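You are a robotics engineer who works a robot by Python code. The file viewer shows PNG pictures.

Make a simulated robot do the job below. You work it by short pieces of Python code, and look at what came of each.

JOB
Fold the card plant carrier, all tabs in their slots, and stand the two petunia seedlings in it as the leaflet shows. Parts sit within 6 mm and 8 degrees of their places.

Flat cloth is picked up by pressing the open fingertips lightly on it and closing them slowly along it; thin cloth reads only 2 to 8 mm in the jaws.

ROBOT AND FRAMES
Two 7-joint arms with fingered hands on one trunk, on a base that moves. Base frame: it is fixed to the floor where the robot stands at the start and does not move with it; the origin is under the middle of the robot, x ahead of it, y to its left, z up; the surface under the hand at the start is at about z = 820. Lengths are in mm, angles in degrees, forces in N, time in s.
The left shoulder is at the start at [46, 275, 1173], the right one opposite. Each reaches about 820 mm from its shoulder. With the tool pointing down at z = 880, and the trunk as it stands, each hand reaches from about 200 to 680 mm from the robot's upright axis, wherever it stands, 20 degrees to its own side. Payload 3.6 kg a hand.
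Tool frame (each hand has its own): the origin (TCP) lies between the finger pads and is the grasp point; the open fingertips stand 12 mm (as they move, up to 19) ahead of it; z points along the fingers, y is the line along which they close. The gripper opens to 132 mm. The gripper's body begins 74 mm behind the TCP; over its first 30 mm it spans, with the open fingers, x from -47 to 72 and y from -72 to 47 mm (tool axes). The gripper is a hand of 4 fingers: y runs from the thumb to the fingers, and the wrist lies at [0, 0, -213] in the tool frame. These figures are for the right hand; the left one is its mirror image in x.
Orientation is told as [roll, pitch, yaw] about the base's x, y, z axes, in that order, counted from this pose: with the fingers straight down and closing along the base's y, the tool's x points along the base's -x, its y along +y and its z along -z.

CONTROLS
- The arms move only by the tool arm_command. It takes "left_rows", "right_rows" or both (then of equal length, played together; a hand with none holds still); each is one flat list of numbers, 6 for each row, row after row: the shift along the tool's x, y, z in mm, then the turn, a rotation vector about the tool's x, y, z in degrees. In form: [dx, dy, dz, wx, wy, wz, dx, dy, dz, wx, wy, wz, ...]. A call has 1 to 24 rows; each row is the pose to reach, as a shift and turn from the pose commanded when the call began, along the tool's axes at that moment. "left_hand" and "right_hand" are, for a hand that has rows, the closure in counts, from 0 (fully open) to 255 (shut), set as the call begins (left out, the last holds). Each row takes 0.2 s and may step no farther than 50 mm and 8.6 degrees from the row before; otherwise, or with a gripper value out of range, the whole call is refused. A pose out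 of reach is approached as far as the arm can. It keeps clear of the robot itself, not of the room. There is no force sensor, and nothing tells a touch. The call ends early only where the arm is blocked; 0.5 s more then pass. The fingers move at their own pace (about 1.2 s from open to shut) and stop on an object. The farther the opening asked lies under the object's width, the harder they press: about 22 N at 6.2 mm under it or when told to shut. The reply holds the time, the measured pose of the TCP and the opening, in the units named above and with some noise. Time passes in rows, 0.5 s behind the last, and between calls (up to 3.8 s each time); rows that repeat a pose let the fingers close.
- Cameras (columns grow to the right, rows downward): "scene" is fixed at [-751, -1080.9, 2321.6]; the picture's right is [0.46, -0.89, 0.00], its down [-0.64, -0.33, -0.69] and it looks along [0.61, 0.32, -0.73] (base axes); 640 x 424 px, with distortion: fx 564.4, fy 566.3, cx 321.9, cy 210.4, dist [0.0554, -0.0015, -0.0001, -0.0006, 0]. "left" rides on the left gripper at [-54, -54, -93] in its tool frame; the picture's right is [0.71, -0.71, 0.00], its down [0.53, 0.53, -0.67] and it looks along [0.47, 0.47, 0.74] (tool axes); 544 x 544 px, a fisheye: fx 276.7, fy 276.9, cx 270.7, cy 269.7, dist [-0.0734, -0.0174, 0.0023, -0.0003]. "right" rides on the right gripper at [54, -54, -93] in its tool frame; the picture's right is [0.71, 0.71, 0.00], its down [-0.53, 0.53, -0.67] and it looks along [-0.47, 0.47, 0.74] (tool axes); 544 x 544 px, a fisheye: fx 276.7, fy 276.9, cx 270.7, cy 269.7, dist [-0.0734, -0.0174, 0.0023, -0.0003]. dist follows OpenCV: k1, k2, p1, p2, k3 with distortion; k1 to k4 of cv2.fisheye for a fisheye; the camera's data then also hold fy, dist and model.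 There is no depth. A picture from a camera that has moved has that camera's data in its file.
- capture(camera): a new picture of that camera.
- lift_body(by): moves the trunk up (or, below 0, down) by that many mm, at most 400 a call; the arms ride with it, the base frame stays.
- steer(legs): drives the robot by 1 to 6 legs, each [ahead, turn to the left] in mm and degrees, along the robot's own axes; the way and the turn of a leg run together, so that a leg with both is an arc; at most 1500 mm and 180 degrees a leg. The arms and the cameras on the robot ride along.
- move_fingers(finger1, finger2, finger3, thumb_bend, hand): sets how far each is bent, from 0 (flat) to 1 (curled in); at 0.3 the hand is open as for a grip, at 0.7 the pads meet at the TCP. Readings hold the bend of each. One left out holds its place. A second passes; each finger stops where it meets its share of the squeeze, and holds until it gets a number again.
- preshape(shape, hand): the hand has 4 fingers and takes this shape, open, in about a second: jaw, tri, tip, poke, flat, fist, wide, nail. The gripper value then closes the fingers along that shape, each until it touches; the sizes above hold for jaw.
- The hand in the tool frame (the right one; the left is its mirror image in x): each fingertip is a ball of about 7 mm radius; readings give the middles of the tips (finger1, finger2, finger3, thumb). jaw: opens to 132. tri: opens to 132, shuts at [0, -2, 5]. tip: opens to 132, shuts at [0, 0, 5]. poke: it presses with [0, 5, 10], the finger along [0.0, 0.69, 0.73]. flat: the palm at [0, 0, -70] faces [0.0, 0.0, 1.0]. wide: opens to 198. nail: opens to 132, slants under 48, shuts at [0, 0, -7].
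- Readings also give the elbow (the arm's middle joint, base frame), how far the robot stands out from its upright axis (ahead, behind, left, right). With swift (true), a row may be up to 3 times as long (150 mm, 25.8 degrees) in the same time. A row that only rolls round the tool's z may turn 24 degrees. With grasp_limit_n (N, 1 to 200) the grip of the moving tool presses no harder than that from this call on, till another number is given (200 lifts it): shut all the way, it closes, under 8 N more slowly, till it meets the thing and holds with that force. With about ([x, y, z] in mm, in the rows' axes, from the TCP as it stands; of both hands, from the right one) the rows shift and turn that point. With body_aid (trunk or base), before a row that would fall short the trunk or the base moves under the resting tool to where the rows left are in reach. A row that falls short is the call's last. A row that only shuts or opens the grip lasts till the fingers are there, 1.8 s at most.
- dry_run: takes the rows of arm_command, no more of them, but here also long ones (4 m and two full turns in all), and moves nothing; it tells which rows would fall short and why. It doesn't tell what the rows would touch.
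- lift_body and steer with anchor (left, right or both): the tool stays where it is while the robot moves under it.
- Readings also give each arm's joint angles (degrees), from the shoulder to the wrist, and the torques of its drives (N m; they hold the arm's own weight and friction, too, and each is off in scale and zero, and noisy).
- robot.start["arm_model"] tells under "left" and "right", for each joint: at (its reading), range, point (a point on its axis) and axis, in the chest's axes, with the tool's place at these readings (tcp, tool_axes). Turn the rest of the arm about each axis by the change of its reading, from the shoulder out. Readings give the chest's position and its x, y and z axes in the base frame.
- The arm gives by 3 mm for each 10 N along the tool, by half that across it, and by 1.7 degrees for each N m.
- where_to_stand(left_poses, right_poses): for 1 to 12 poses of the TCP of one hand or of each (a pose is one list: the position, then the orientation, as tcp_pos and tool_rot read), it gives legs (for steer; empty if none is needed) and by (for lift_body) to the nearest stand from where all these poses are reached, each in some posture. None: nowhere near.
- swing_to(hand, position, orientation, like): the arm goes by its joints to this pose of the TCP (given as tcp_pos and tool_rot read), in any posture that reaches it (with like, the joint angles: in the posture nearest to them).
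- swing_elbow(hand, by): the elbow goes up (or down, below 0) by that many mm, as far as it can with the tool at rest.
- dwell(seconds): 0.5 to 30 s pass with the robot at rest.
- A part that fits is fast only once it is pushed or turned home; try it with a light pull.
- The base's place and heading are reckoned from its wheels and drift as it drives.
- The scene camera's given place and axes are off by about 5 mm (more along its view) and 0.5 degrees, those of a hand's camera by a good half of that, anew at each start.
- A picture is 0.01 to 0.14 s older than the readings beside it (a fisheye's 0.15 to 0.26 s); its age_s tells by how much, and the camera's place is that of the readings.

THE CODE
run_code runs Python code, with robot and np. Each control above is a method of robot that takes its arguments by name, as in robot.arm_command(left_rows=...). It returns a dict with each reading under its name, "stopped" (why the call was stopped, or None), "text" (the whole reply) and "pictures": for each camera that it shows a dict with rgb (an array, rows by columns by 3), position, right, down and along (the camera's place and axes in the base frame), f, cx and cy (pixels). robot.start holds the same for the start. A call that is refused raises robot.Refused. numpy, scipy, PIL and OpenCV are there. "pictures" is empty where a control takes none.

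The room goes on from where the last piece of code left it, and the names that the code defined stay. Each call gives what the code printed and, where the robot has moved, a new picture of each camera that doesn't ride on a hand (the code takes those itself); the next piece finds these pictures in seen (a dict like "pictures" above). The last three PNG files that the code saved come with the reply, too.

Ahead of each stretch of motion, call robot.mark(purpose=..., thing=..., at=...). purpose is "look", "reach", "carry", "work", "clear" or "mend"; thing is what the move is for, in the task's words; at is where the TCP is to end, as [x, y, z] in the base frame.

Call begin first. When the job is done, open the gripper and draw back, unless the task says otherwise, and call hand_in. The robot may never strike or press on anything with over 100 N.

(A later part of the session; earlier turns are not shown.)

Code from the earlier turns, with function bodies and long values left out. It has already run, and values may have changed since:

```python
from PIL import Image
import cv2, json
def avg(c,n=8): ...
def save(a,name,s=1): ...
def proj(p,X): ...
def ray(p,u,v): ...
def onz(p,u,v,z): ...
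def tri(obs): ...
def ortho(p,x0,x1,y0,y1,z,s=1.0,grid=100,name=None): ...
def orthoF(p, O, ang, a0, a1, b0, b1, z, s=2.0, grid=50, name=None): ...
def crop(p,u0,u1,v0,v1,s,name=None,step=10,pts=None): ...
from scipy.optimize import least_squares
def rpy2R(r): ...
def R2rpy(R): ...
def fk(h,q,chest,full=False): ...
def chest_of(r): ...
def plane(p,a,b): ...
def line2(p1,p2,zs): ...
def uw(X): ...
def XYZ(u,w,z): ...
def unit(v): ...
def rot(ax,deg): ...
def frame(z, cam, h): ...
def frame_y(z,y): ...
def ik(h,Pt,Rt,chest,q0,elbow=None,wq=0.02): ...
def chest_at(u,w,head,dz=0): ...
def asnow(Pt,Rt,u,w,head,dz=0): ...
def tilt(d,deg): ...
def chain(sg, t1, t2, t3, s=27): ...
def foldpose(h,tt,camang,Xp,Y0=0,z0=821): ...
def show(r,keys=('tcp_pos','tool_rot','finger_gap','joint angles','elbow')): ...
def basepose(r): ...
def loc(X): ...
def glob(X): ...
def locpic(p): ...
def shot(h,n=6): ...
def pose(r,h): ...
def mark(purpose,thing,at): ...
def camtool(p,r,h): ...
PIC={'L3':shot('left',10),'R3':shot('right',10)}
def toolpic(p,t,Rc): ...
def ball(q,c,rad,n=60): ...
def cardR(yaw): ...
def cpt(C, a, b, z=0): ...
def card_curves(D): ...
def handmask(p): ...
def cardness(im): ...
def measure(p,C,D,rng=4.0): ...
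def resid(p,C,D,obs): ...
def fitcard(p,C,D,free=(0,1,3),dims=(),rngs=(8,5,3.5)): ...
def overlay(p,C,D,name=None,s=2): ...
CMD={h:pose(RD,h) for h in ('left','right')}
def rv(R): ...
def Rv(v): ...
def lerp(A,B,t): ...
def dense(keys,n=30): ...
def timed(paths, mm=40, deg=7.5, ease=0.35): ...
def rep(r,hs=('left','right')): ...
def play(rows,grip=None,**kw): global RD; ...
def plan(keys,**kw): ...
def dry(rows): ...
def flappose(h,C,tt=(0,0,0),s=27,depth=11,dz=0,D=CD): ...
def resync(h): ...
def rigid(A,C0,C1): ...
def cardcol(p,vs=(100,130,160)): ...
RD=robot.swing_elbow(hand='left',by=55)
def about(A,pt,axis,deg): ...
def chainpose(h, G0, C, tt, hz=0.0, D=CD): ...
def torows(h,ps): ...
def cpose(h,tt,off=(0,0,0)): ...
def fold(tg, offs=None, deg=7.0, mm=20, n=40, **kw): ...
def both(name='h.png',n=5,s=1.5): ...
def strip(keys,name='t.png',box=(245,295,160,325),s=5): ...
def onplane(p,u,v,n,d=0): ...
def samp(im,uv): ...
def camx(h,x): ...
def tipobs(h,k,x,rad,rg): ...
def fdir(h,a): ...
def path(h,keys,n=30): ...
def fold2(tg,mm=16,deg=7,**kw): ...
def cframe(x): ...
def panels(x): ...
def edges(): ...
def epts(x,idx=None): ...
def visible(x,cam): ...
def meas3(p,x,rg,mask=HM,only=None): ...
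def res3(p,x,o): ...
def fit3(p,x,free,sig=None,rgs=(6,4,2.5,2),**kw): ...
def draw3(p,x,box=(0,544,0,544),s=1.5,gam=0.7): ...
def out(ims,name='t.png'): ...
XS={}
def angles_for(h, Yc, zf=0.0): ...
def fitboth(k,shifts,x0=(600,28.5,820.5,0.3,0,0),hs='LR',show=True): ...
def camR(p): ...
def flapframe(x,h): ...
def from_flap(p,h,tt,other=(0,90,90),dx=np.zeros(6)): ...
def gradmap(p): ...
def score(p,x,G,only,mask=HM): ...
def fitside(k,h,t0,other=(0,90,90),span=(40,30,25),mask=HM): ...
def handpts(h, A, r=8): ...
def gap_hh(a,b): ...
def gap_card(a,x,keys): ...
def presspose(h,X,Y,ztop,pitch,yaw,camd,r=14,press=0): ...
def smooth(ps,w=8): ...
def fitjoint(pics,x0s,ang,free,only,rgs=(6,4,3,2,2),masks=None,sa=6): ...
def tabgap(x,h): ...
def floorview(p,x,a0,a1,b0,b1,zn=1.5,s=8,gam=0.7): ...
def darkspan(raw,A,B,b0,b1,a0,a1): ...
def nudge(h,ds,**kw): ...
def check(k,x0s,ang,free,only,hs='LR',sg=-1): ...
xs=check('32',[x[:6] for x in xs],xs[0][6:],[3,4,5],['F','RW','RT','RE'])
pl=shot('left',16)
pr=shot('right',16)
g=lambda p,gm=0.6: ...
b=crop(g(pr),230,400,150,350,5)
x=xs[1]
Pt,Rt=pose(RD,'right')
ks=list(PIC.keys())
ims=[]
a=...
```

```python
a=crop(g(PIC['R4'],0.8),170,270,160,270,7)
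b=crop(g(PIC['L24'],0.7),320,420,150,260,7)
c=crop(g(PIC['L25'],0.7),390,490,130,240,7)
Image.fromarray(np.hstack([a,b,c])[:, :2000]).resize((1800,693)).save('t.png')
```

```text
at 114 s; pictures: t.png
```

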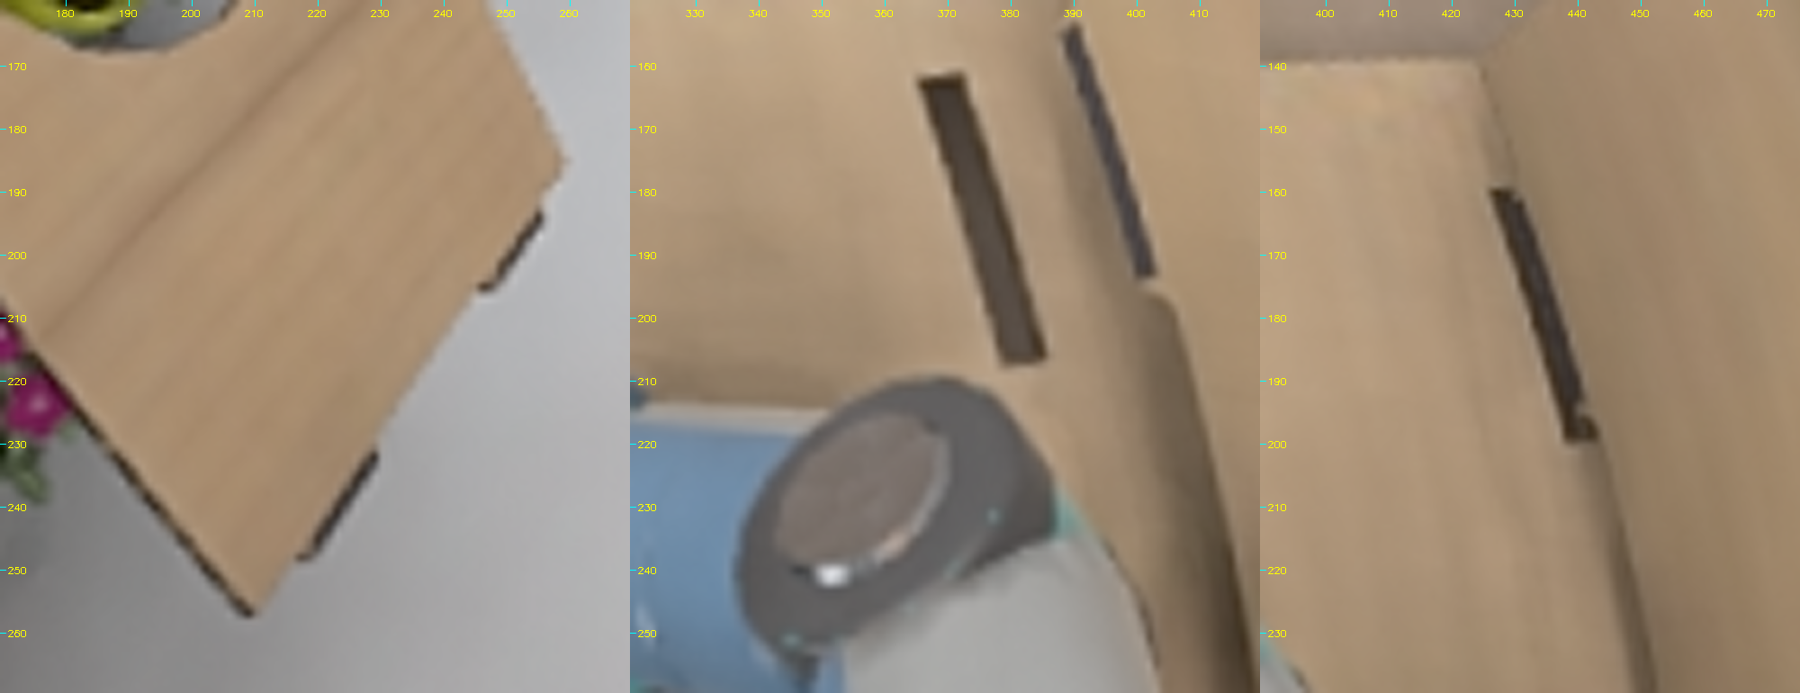

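```python
mark('mend','right end flap',CMD['right'][0]+[1,0,4])
r=nudge('right',[(1,0,3.5)])
r=nudge('right',[(0,0,0),(0,0,0)],grip={'right':255})
x0=xs[0][6:].copy();x0[3:]=[88,87,94]
xs=check('33',[x[:6] for x in xs],x0,[3,4,5],['F','RW','RT','RE'])
out([draw3(PIC['L33'],xs[0]),draw3(PIC['R33'],xs[1])],'h.png')
def gripin(x,h,A):
    p0,R0_=flapframe(x,h[0].upper());return R0_.T@(A[0]-p0),R0_.T@A[1]
print(gripin(xs[1],'right',pose(RD,'right')))
```

```text
t 115.1 stopped: None
  right [541.58  15.75 850.5 ] err [-1.05  0.51 -1.39] [0.1  0.07 0.18] gap 19.8 q [  64.    8. -100.   78.  -24.  -94. -107.] elb [ 322. -239. 1001.]
      tips [[16.5, 0.6, 4.6], [-0.2, 18.8, 5.9], [-21.1, -0.4, 5.9], [-0.4, -15.6, 5.2]] tq [13.58, 0.77, 3.26, 0.36, -0.13, 0.51, -0.06]
t 116.8 stopped: None
  right [544.2   16.57 849.7 ] err [ 1.57  1.33 -2.19] [ 0.   -0.28  0.23] gap 3.2 q [  64.    8. -100.   77.  -24.  -94. -107.] elb [ 325. -234.  999.]
      tips [[7.6, -0.3, 4.5], [0.1, 5.9, 4.9], [-9.5, 0.5, 5.5], [0.1, -5.9, 5.3]] tq [13.69, 0.21, 3.6, 1.98, -0.53, -0.64, -0.07]
[602.17  40.35 822.43   1.52  -2.34   0.04   0.    70.    72.    85.21  89.7   86.66] 77
[599.79  40.92 820.84   2.31  -0.52  -0.2    0.    70.    72.    85.21  89.7   86.66] 147
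med 0.21
(np.float64(-18.820646389829676), np.float64(9.619047547569204))
L left far 26.0 21.29 23.64 | right far -18.0 -23.71 -20.86 | right near -19.0 -24.57 -21.79
R left far 26.29 21.71 24.0 | right far -27.43 -30.71 -29.07 | right near -16.57 -22.71 -19.64
(array([ 30.04, -56.43,   0.89]), array([[-0.8 ,  0.6 , -0.01],
       [-0.02, -0.02,  1.  ],
       [ 0.6 ,  0.8 ,  0.03]]))
at 117 s; pictures: scene, t.png, h.png
```

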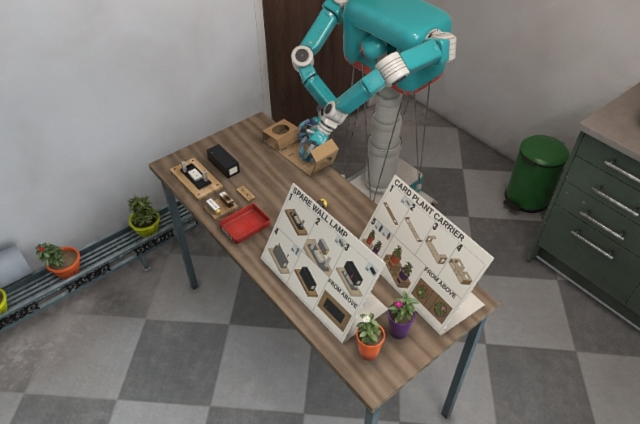

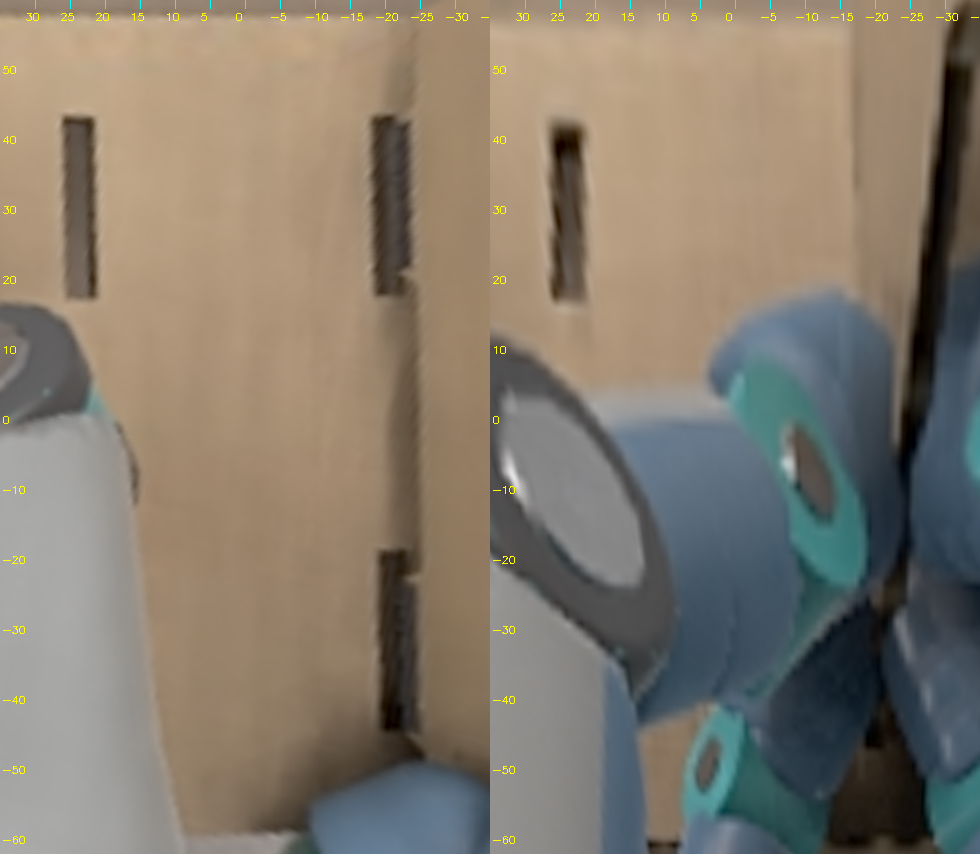

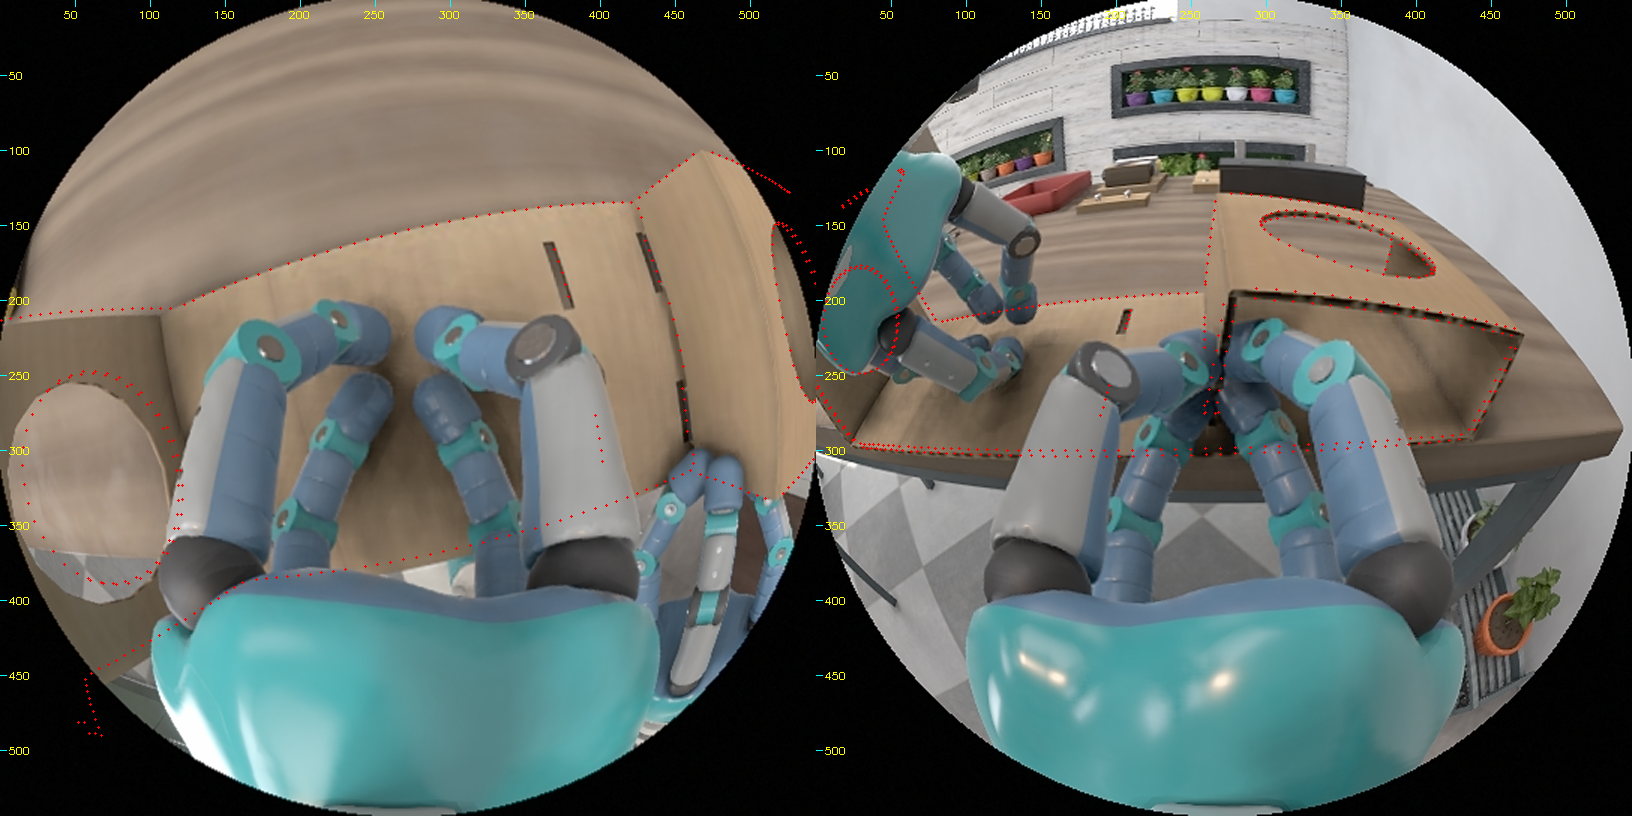

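```python
XF={};GR={};AN={}
def setgrip(h,x):
    # tie the card model to the commanded pose of this hand
    A=pose(RD,h);C=CMD[h];GR[h]=gripin(x,h,A);y=np.array(x,float);y[:3]+=C[0]-A[0];y[4]=0;y[5]=0
    o=6 if h=='left' else 9;AN[h]=y[o:o+3].copy();XF[h]=y
    P_,R_=gpose(h,AN[h]);p0,R0_=flapframe(y,h[0].upper())
    y[:3]+=C[0]-P_;GR[h]=(GR[h][0],R0_.T@C[1]);print('floor',y[:6])
def cstate(h,tt):
    y=XF[h].copy();o=6 if h=='left' else 9;y[o:o+3]=tt;return y
def gpose(h,tt,off=(0,0,0)):
    p0,R0_=flapframe(cstate(h,tt),h[0].upper());return p0+R0_@GR[h][0]+np.array(off,float),R0_@GR[h][1]
def gpath(h,keys,n=30,sm=True):
    ks=[AN[h]]+[np.array(k,float) for k in keys]
    v=np.array([ks[i]+(ks[i+1]-ks[i])*t for i in range(len(ks)-1) for t in np.linspace(0,1,n,endpoint=False)]+[ks[-1]])
    if sm:
        w=n//3;pad=np.vstack([2*v[0]-v[w:0:-1],v,2*v[-1]-v[-2:-w-2:-1]]);v=np.array([pad[i:i+2*w+1].mean(0) for i in range(len(v))])
    return [gpose(h,t) for t in v]
setgrip('right',xs[1]);print(CMD['right'][0],gpose('right',AN['right'])[0])
HL=handpts('left',pose(RD,'left'),14)
for tt in [AN['right'],(105,66,96),(127,43,100),(128,42,102),(90,85,95),(90,90,90)]:
    A=gpose('right',tt);y=cstate('right',tt);hp=handpts('right',A,8)
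    print(tt,A[0].round(1),'tab',np.round(tabgap(y,'R'),1),'floor',round(gap_card(hp,y,['F']),1),'top',round(gap_card(hp,y,['RT']),1),'hands',round(gap_hh(hp,HL),1),'left-card',round(gap_card(HL,y,['RT','RE']),1))
rows=timed({'right':gpath('right',[(128,42,102)])},mm=12,deg=6);print(len(rows['right']));dry(rows)
```

```text
floor [598.11  39.85 823.03   2.31   0.     0.  ]
[542.63  15.24 851.89] [542.63  15.24 851.89]
[85.21 89.7  86.66] [542.6  15.2 851.9] tab [-18.8   9.6] floor 6.4 top 6.9 hands 55.2 left-card 74.3
(105, 66, 96) [542.1  28.7 856.9] tab [-7.1 14.4] floor 9.7 top 5.2 hands 41.3 left-card 58.5
(127, 43, 100) [541.5  43.9 850.3] tab [7.3 7.7] floor 3.4 top 4.4 hands 31.9 left-card 42.0
(128, 42, 102) [541.5  43.6 849.8] tab [6.3 7.2] floor 2.7 top 4.0 hands 31.9 left-card 41.4
(90, 85, 95) [542.6  15.  851.7] tab [-21.7   9.1] floor 4.5 top 5.4 hands 54.1 left-card 70.9
(90, 90, 90) [542.6  15.4 843. ] tab [-21.3   0.4] floor -2.3 top 6.3 hands 57.5 left-card 71.1
5
every row is in reach
right fingertips at the last pose, as now bent (base frame): [[938.0, -169.0, 854.0], [938.0, -169.0, 844.0], [934.0, -178.0, 840.0], [934.0, -178.0, 851.0]]
at 117 s; pictures: scene
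```

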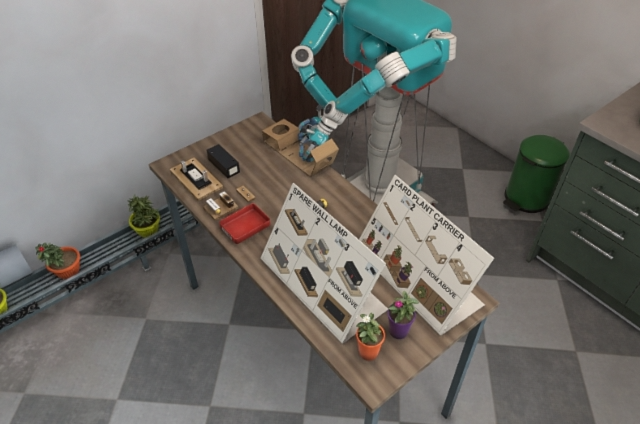

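```python
mark('work','right wall of the carrier',gpose('right',(128,42,102))[0])
r=play(rows);AN['right']=np.array([128,42,102.])
x0=xs[0][6:].copy();x0[3:]=AN['right']
xs=check('34',[x[:6] for x in xs],x0,[3,4,5],['F','RW','RT','RE'])
out([draw3(PIC['L34'],xs[0]),draw3(PIC['R34'],xs[1])],'h.png');print(gripin(xs[1],'right',pose(RD,'right')))
```

```text
t 118.3 stopped: None
  right [541.98  42.78 847.3 ] err [ 0.49 -0.81 -2.51] [-0.08 -0.14 -0.34] gap 3.2 q [  66.    2. -102.   71.  -22.  -93. -116.] elb [ 318. -204. 1001.]
      tips [[7.6, -0.3, 4.5], [0.1, 5.9, 4.9], [-9.5, 0.5, 5.5], [0.7, -5.6, 3.9]] tq [13.82, -2.18, 3.25, 2.01, -0.89, 0.87, -0.23]
[601.19  41.21 823.26   1.55  -1.14   0.08   0.    70.    72.   123.6   47.37  99.98] 94
[596.69  40.62 821.81   1.3   -0.8   -0.05   0.    70.    72.   123.6   47.37  99.98] 127
med 0.23
(np.float64(4.329897490221776), np.float64(7.741402700019982))
L left far 25.86 21.29 23.57 | right far -15.57 -25.14 -20.36 | right near -15.57 -24.29 -19.93
R left far 24.86 20.14 22.5 | right far -19.57 -26.57 -23.07 | right near -16.0 -25.14 -20.57
(array([ 31.78, -54.63,   1.56]), array([[-0.81,  0.59, -0.01],
       [-0.02, -0.01,  1.  ],
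       [ 0.59,  0.81,  0.02]]))
at 118 s; pictures: scene, t.png, h.png
```

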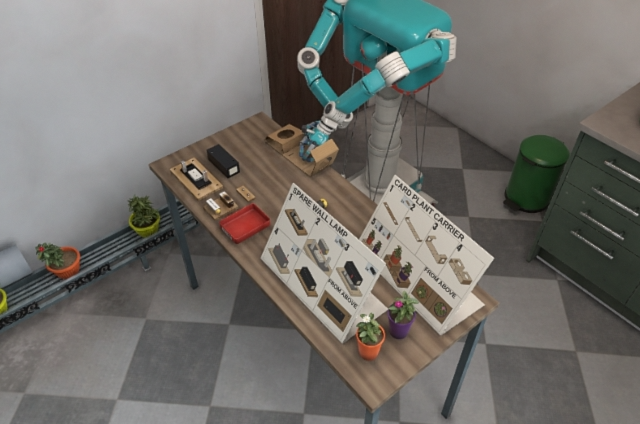

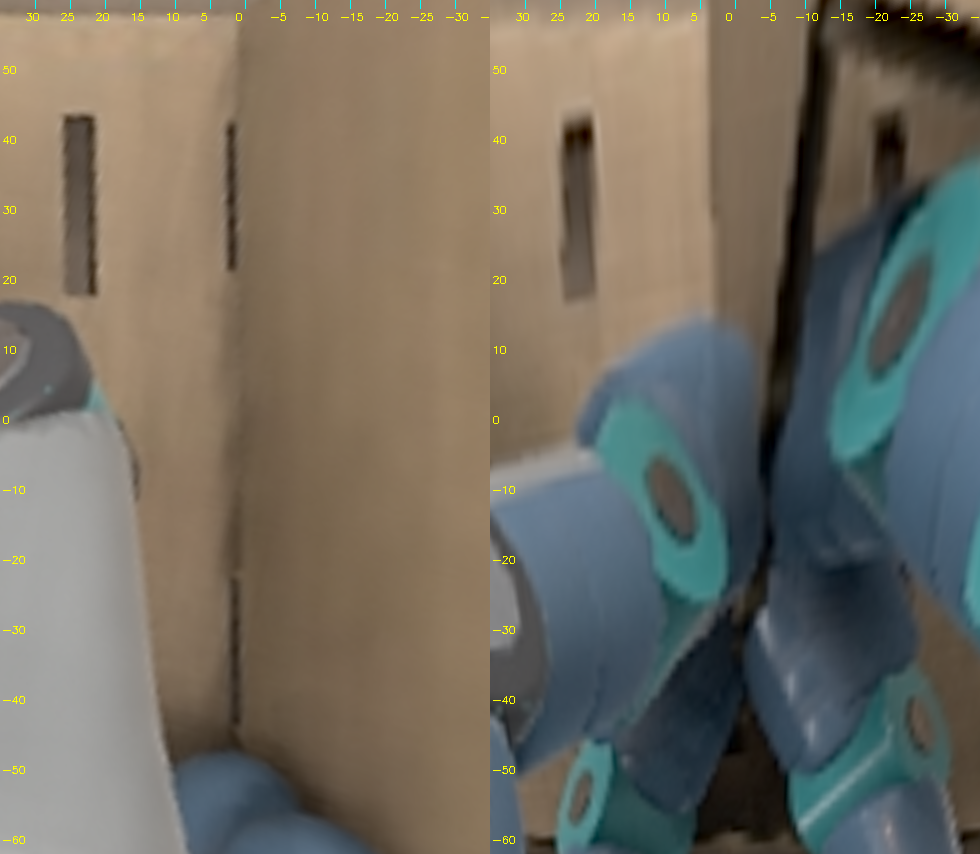

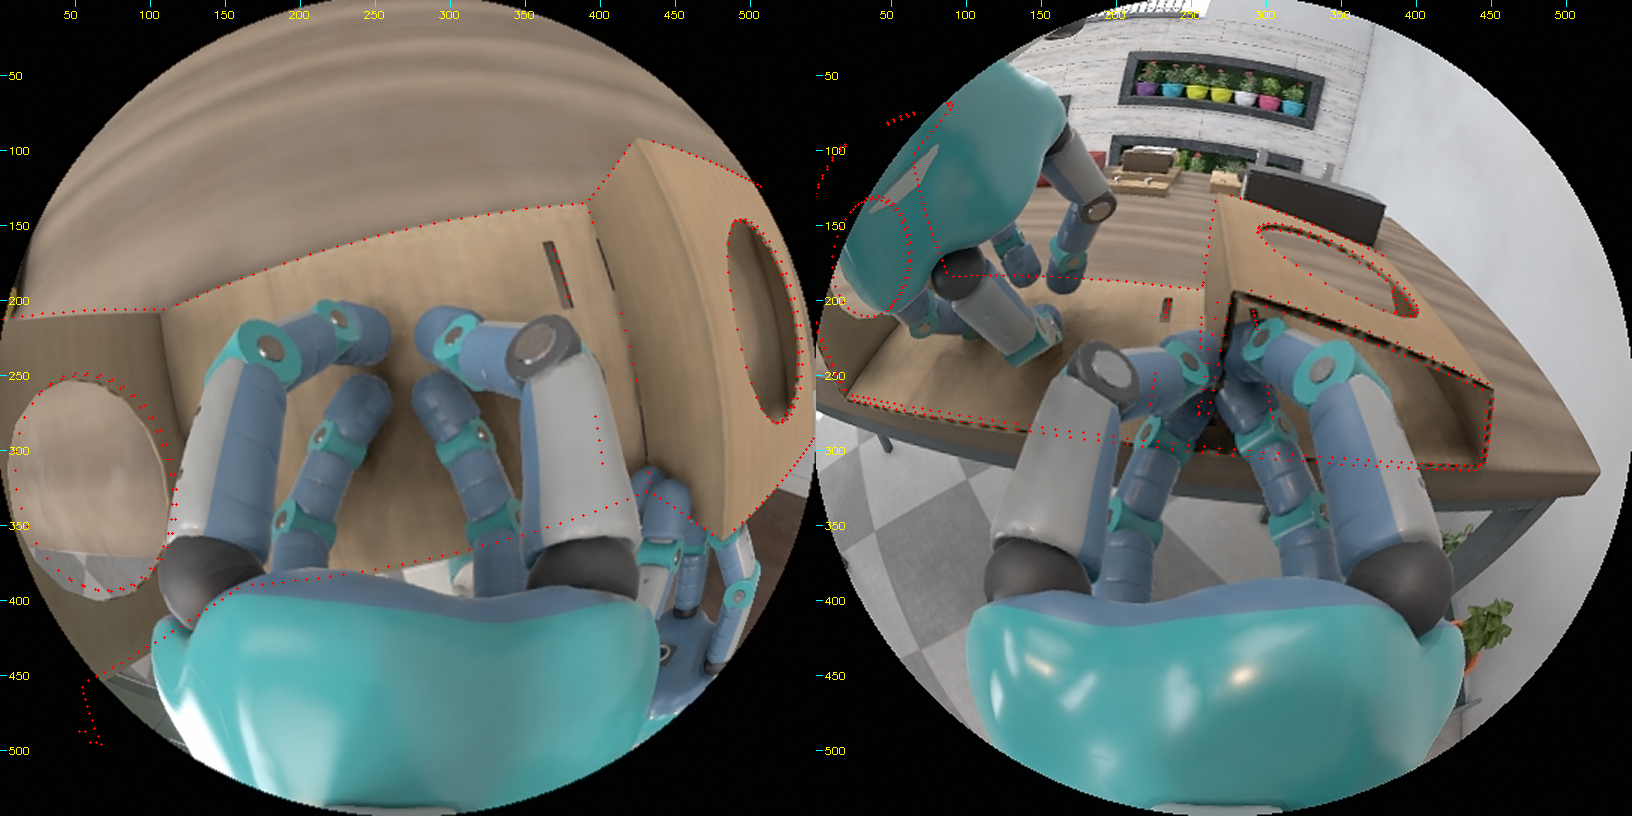

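```python
def solve_tt(h,y,gap,tot):
    H_=h[0].upper();f=lambda t:np.r_[np.array(tabgap(cstate(h,[t[0],t[1],tot-t[0]-t[1]]),H_))-[y,gap]]
    t=least_squares(f,[90,85]).x;return np.array([t[0],t[1],tot-t.sum()])
setgrip('right',xs[1])
hv=solve_tt('right',-22.2,5.5,267);print(hv)
ps=gpath('right',[(129,41,101)],sm=False);r1=timed({'right':ps},mm=6,deg=5)['right'];AN['right']=np.array([129,41,101.])
r2=timed({'right':gpath('right',[(108,64,97),hv])},mm=12,deg=6)['right']
mark('work','right tabs over their slots',gpose('right',hv)[0])
r=play({'right':r1+r1[-1:]+r2});AN['right']=hv
x0=xs[0][6:].copy();x0[3:]=hv
xs=check('35',[x[:6] for x in xs],x0,[3,4,5],['F','RW','RT','RE'])
out([draw3(PIC['L35'],xs[0]),draw3(PIC['R35'],xs[1])],'h.png');print(gripin(xs[1],'right',pose(RD,'right')))
```

```text
floor [596.17  41.79 824.23   1.3    0.     0.  ]
[86.23 90.82 89.95]
t 120.4 stopped: None
  right [543.58  18.39 847.1 ] err [ 1.46  2.45 -0.34] [ 0.27 -0.32  0.12] gap 2.8 q [  65.    7. -102.   76.  -24.  -94. -112.] elb [ 324. -229.  998.]
      tips [[7.6, -0.3, 4.5], [0.1, 5.9, 4.9], [-9.5, 0.5, 5.5], [-0.5, -6.3, 4.1]] tq [10.32, 0.74, 2.6, 0.28, 0.34, -0.67, -0.11]
[600.69  43.84 823.92   1.76  -0.22  -0.11   0.    70.    72.    90.36  86.26  92.63] 78
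[600.15  40.31 820.68   1.29  -0.39  -0.22   0.    70.    72.    90.36  86.26  92.63] 153
med 0.21
(np.float64(-20.53700711313041), np.float64(6.286848259578684))
L left far 23.57 19.0 21.29 | right far -20.71 -24.29 -22.5 | right near -20.86 -24.71 -22.79
R left far 25.29 20.57 22.93 | right far -27.14 -31.0 -29.07 | right near -18.29 -24.43 -21.36
(array([ 29.38, -56.96,   0.04]), array([[-0.78,  0.62, -0.01],
       [-0.02, -0.01,  1.  ],
       [ 0.62,  0.78,  0.02]]))
at 120 s; pictures: scene, t.png, h.png
```

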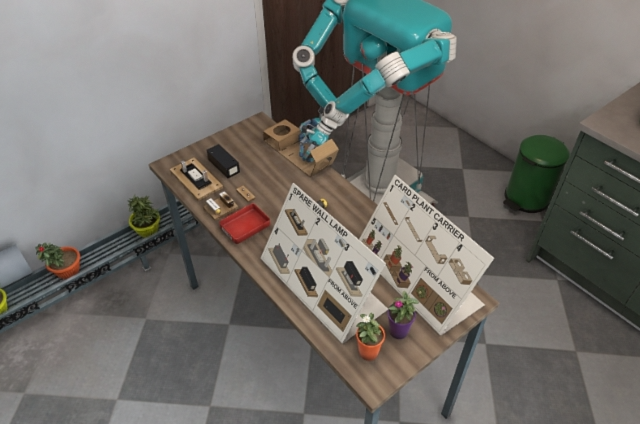

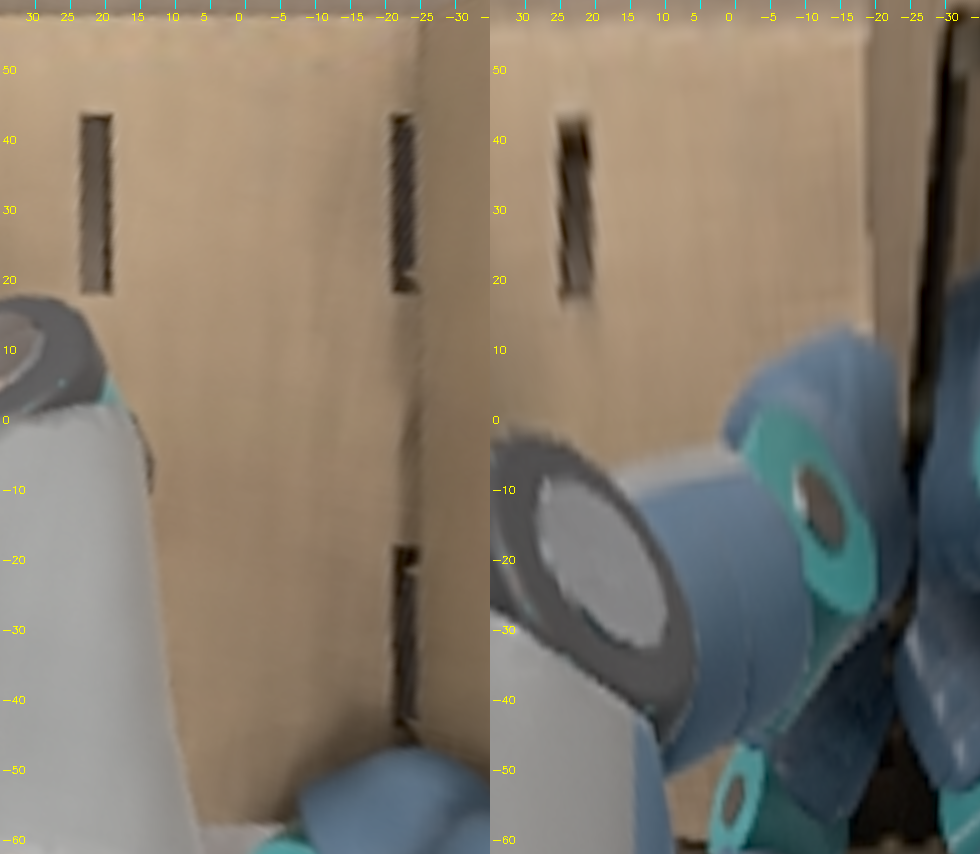

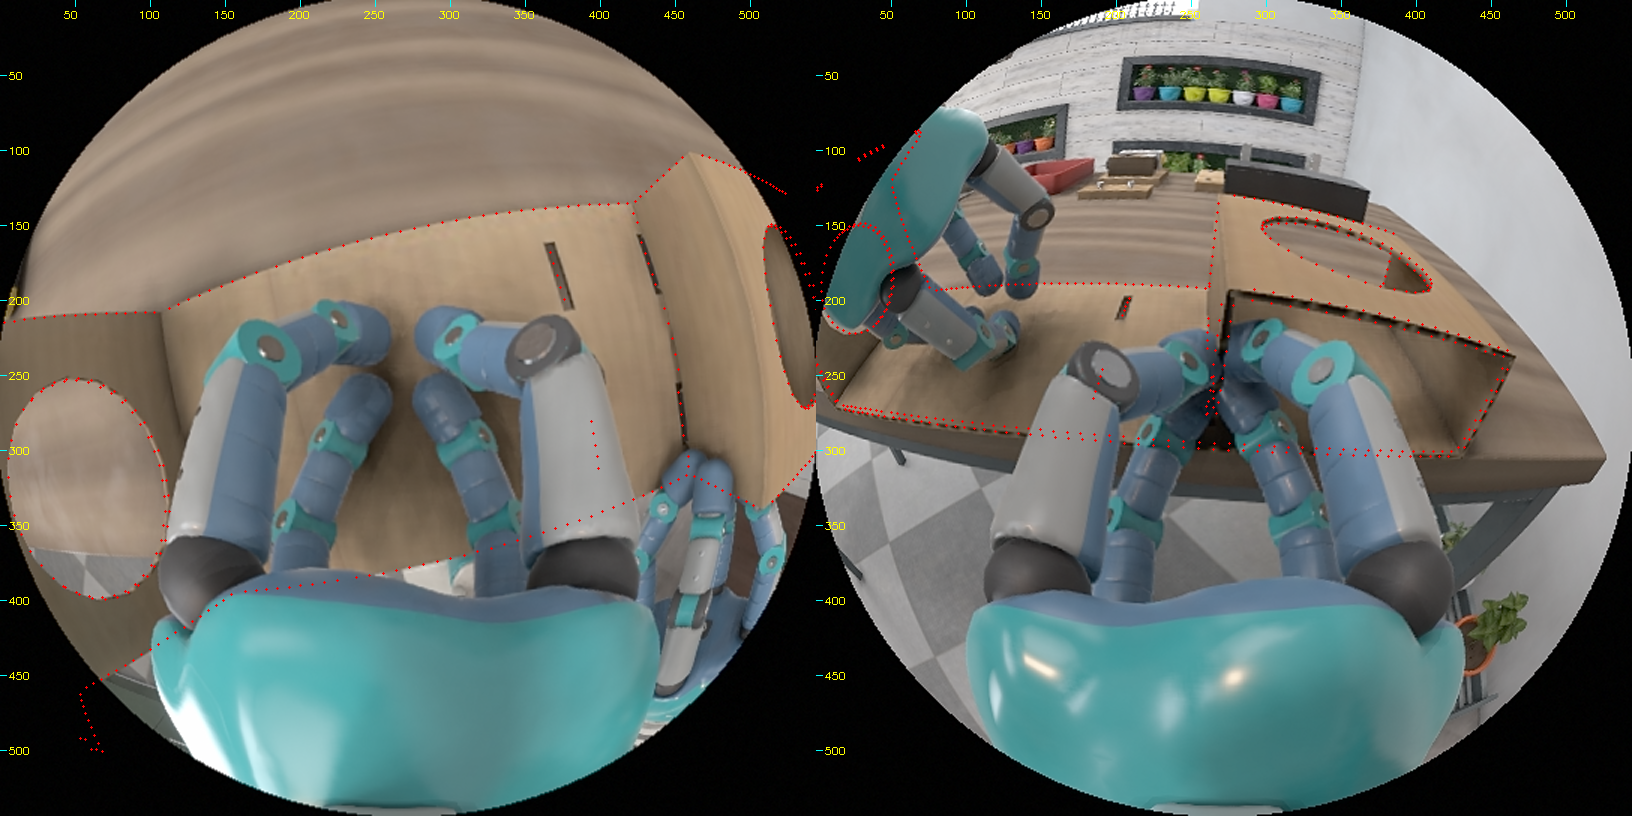

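```python
mark('work','right tabs into their slots',CMD['right'][0]+[0,-2,-7])
r=nudge('right',[(0,-2,-2.3)])
xs=check('36',[x[:6] for x in xs],xs[0][6:],[3,4,5],['F','RW','RT','RE'])
ims=[crop(g(PIC[k],0.7),410,480,140,310,5) for k in ('L30','L31','L35','L36')]
out(ims,'h.png');print(PIC['L36']['position'])
```

```text
t 121.1 stopped: None
  right [542.1   16.26 847.5 ] err [-0.01  2.31  2.36] [ 0.47 -0.26  0.24] gap 2.8 q [  64.    7. -102.   76.  -24.  -94. -111.] elb [ 320. -231.  997.]
      tips [[7.6, -0.3, 4.5], [0.1, 5.9, 4.9], [-9.5, 0.5, 5.5], [-0.5, -6.3, 4.1]] tq [8.78, 1.75, 1.75, 0.2, 0.77, -0.73, -0.22]
[600.73  43.93 824.21   1.78  -0.21  -0.12   0.    70.    72.    88.79  88.34  91.5 ] 80
[596.32  41.9  822.71   2.14  -0.1    1.01   0.    70.    72.    88.79  88.34  91.5 ] 145
med 0.17
(np.float64(-21.33401818996413), np.float64(5.410219307698114))
L left far 23.71 19.14 21.43 | right far -20.57 -25.0 -22.79 | right near -20.71 -25.29 -23.0
R left far 23.86 19.0 21.43 | right far -28.86 -31.29 -30.07 | right near -19.86 -25.29 -22.57
[605.34 126.57 960.5 ]
at 121 s; pictures: scene, t.png, h.png
```

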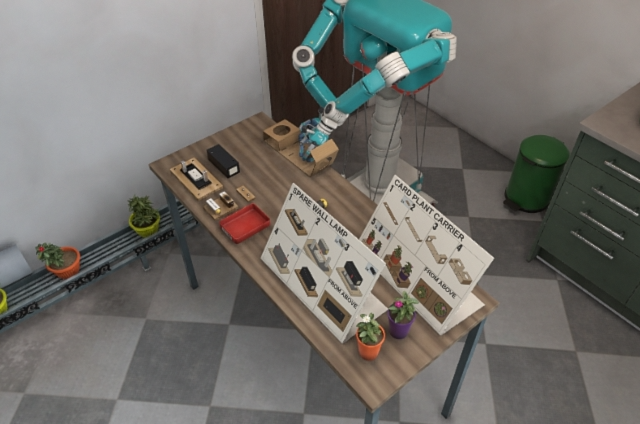

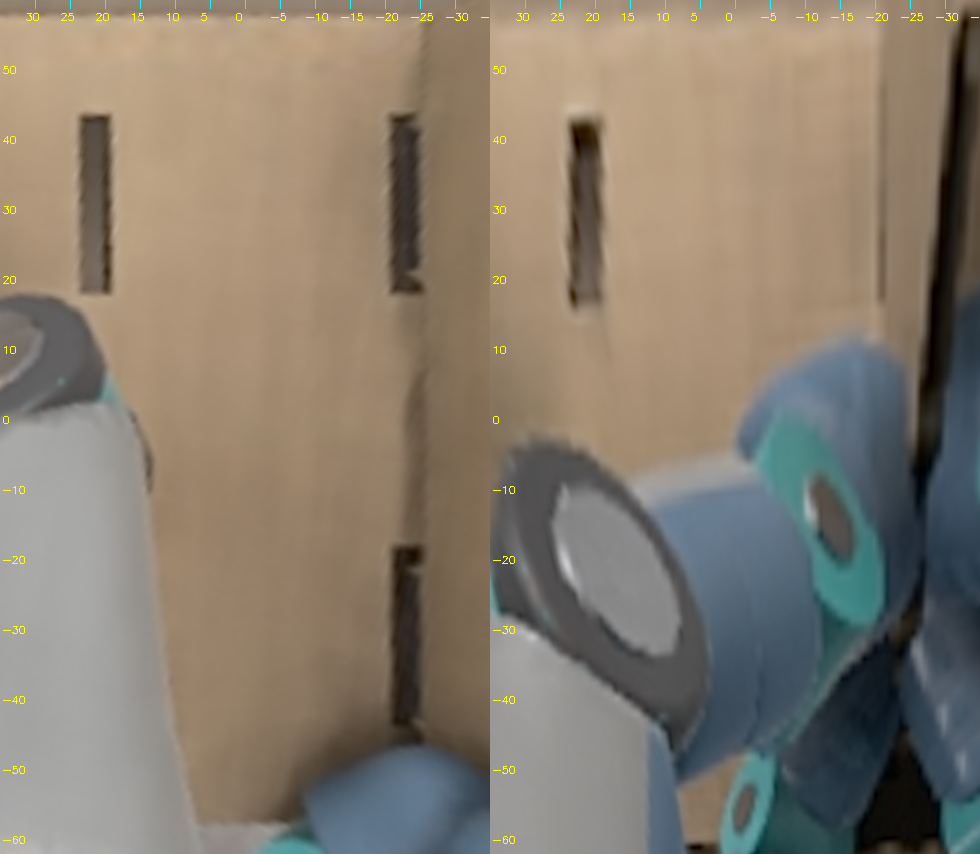

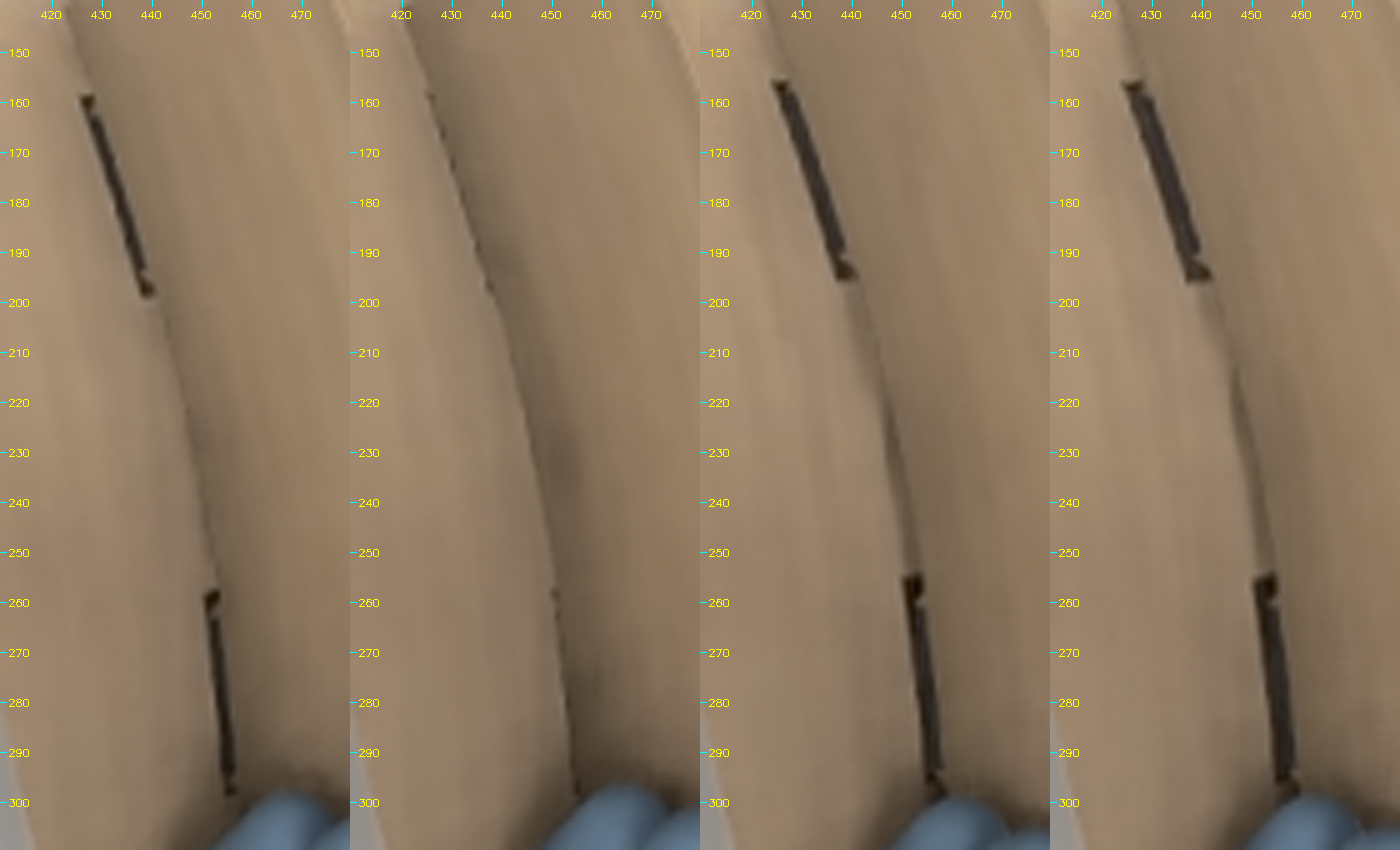

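```python
r=nudge('right',[(0,0.3,-3.5)])
xs=check('37',[x[:6] for x in xs],xs[0][6:],[3,4,5],['F','RW','RT','RE'])
ims=[crop(g(PIC[k],0.7),410,510,140,370,4) for k in ('L31','L36','L37')]+[crop(g(PIC['R37'],0.55),200,350,150,380,4)]
out(ims,'h.png');print(gripin(xs[1],'right',pose(RD,'right')))
```

```text
t 121.8 stopped: None
  right [543.06  17.67 846.6 ] err [0.94 3.42 4.96] [ 0.67 -0.45  0.18] gap 2.8 q [  64.    7. -102.   76.  -24.  -94. -111.] elb [ 321. -231.  999.]
      tips [[7.6, -0.3, 4.5], [0.1, 5.9, 4.9], [-9.5, 0.5, 5.5], [-0.5, -6.3, 4.1]] tq [5.21, 1.73, 0.3, -0.36, 1.75, 0.25, -0.31]
[600.89  43.04 823.05   1.74  -0.28   0.     0.    70.    72.    88.43  89.08  92.27] 81
[596.8   42.23 822.74   2.04  -0.42   1.09   0.    70.    72.    88.43  89.08  92.27] 144
med 0.19
(np.float64(-22.578700595456013), np.float64(4.7131132706209256))
L left far 23.29 18.71 21.0 | right far -20.86 -24.57 -22.71 | right near -20.86 -24.86 -22.86
R left far 23.43 18.71 21.07 | right far -29.0 -31.29 -30.14 | right near -20.71 -25.71 -23.21
(array([ 31.66, -55.03,   0.17]), array([[-0.77,  0.63, -0.03],
       [-0.04, -0.  ,  1.  ],
       [ 0.63,  0.77,  0.03]]))
at 122 s; pictures: scene, t.png, h.png
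```

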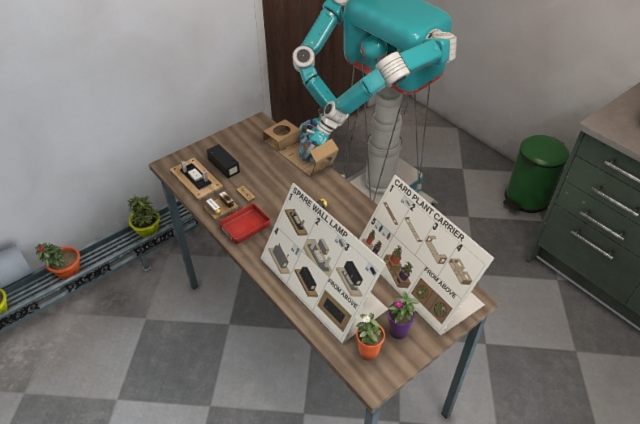

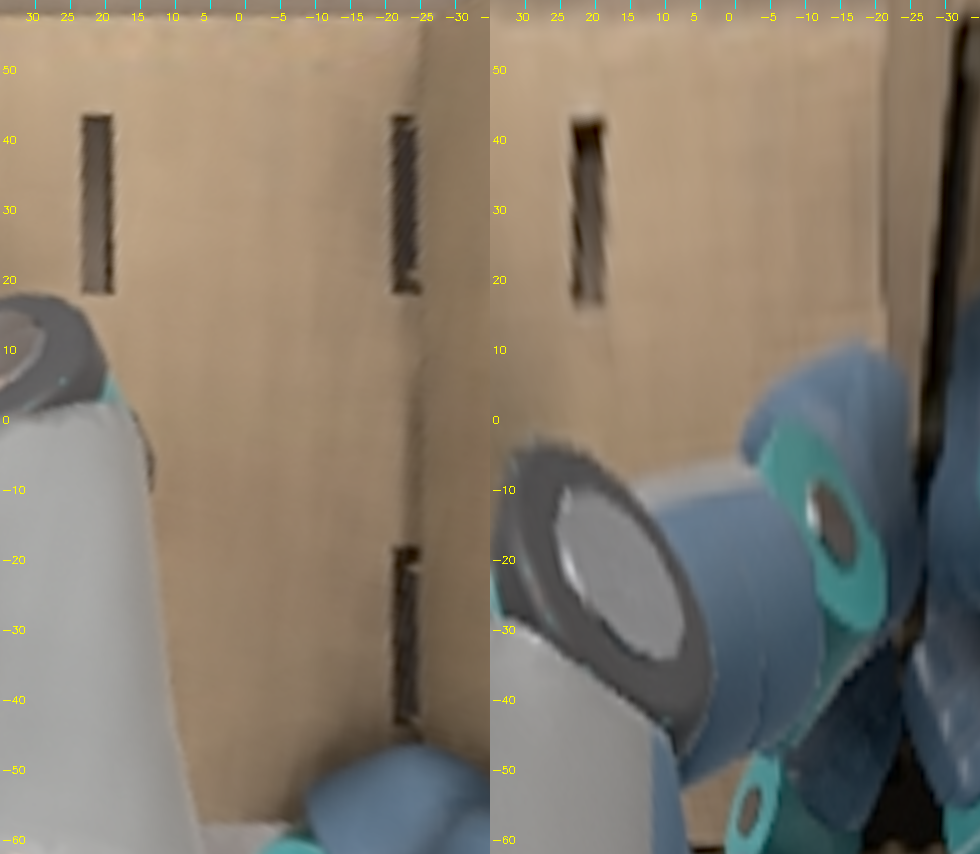

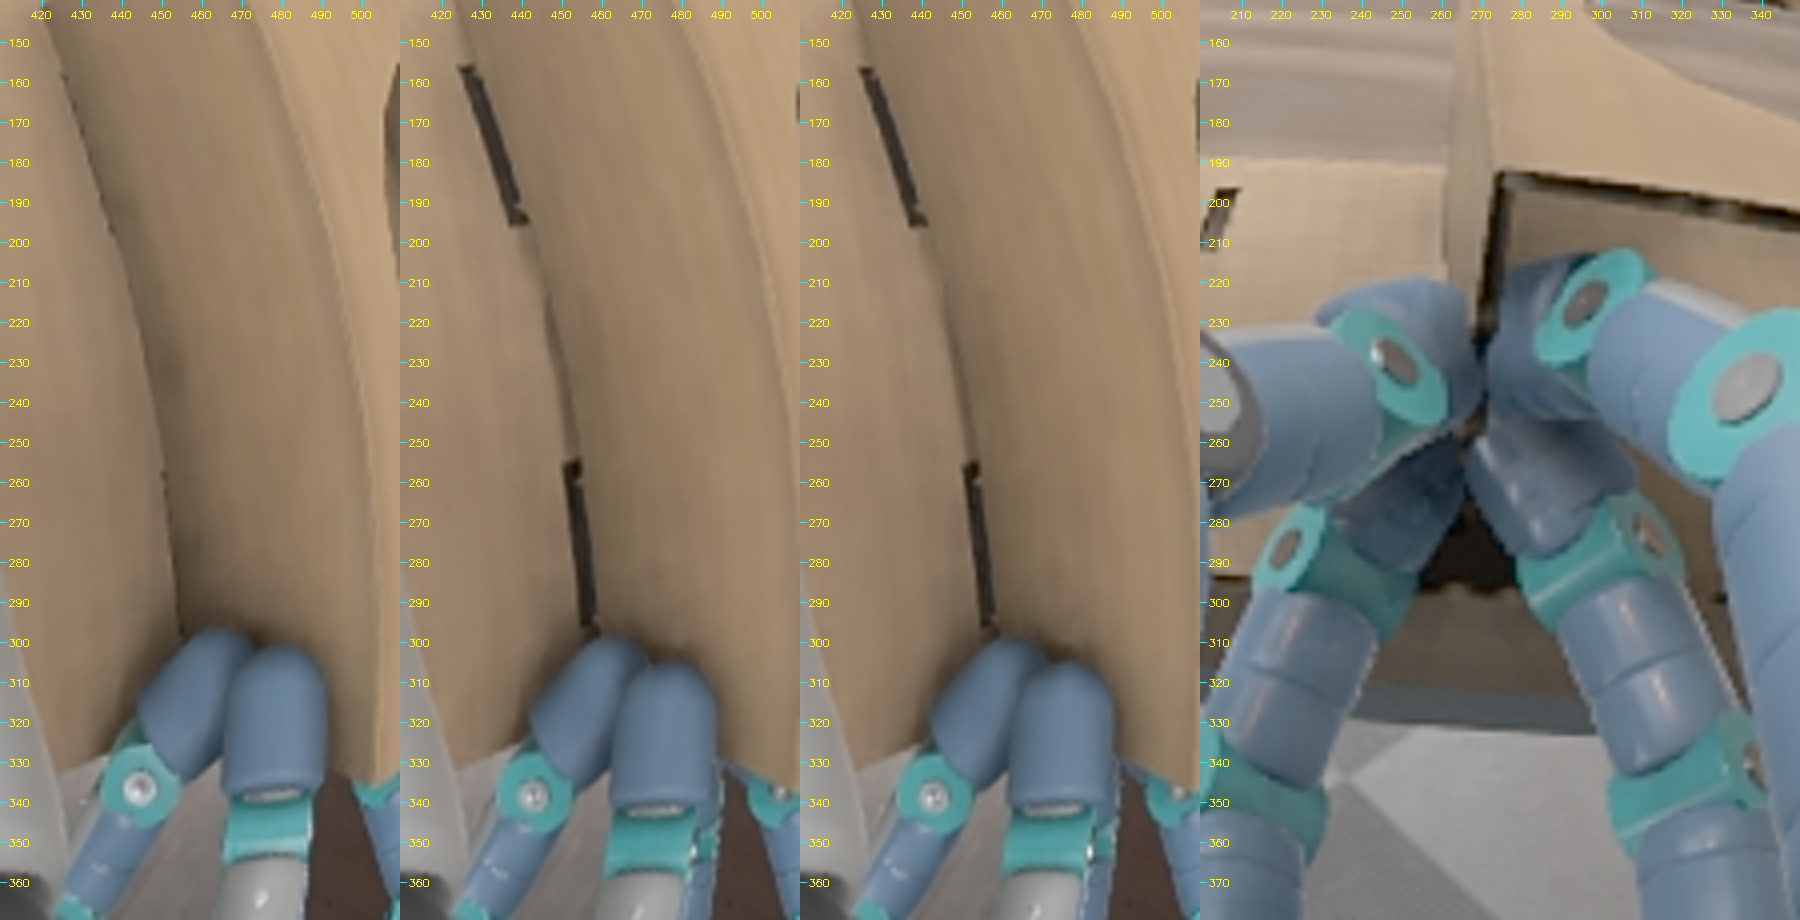

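```python
def planeview(p,O,ea,eb,a0,a1,b0,b1,s=20,gam=0.6,step=1,stepb=5):
    A,B=np.meshgrid(a0+np.arange(int((a1-a0)*s))/s,b1-np.arange(int((b1-b0)*s))/s)
    uv=proj(p,O+A[...,None]*ea+B[...,None]*eb).astype(np.float32)
    raw=cv2.remap(p['rgb'].astype(np.float32),uv[...,0],uv[...,1],cv2.INTER_LANCZOS4)
    im=np.clip(255*(np.clip(raw,0,255)/255)**gam,0,255).astype(np.uint8).copy()
    for a in range(int(np.ceil(a0/step))*step,int(a1),step):
        c=int((a-a0)*s);cv2.line(im,(c,0),(c,8),(0,255,255),1)
        if (a//step)%2==0: cv2.putText(im,str(a),(c-8,20),0,0.35,(255,255,0),1)
    for b in range(int(np.ceil(b0/stepb))*stepb,int(b1),stepb):
        cv2.putText(im,str(b),(10,int((b1-b)*s)+3),0,0.35,(255,255,0),1);cv2.line(im,(0,int((b1-b)*s)),(8,int((b1-b)*s)),(0,255,255),1)
    return im
PIC['L37']=shot('left',24)
ims=[]
for k in ('L30','L33','L35','L36','L37'):
    x=xs[0].copy()
    O,Rc=cframe(x);ims.append(planeview(PIC[k],O+1.5*Rc[:,2],-Rc[:,1],Rc[:,0],16,31,10,52,s=22))
out(ims)
# tab on the flap's outer face, flap in the air (L24) 
print(XS.keys())
```

```text
dict_keys(['L18', 'R18', 'L19', 'R19', 'L20', 'R20', 'L21', 'R21', 'R22', 'R23', 'R24', 'R25'])
at 122 s; pictures: t.png
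```

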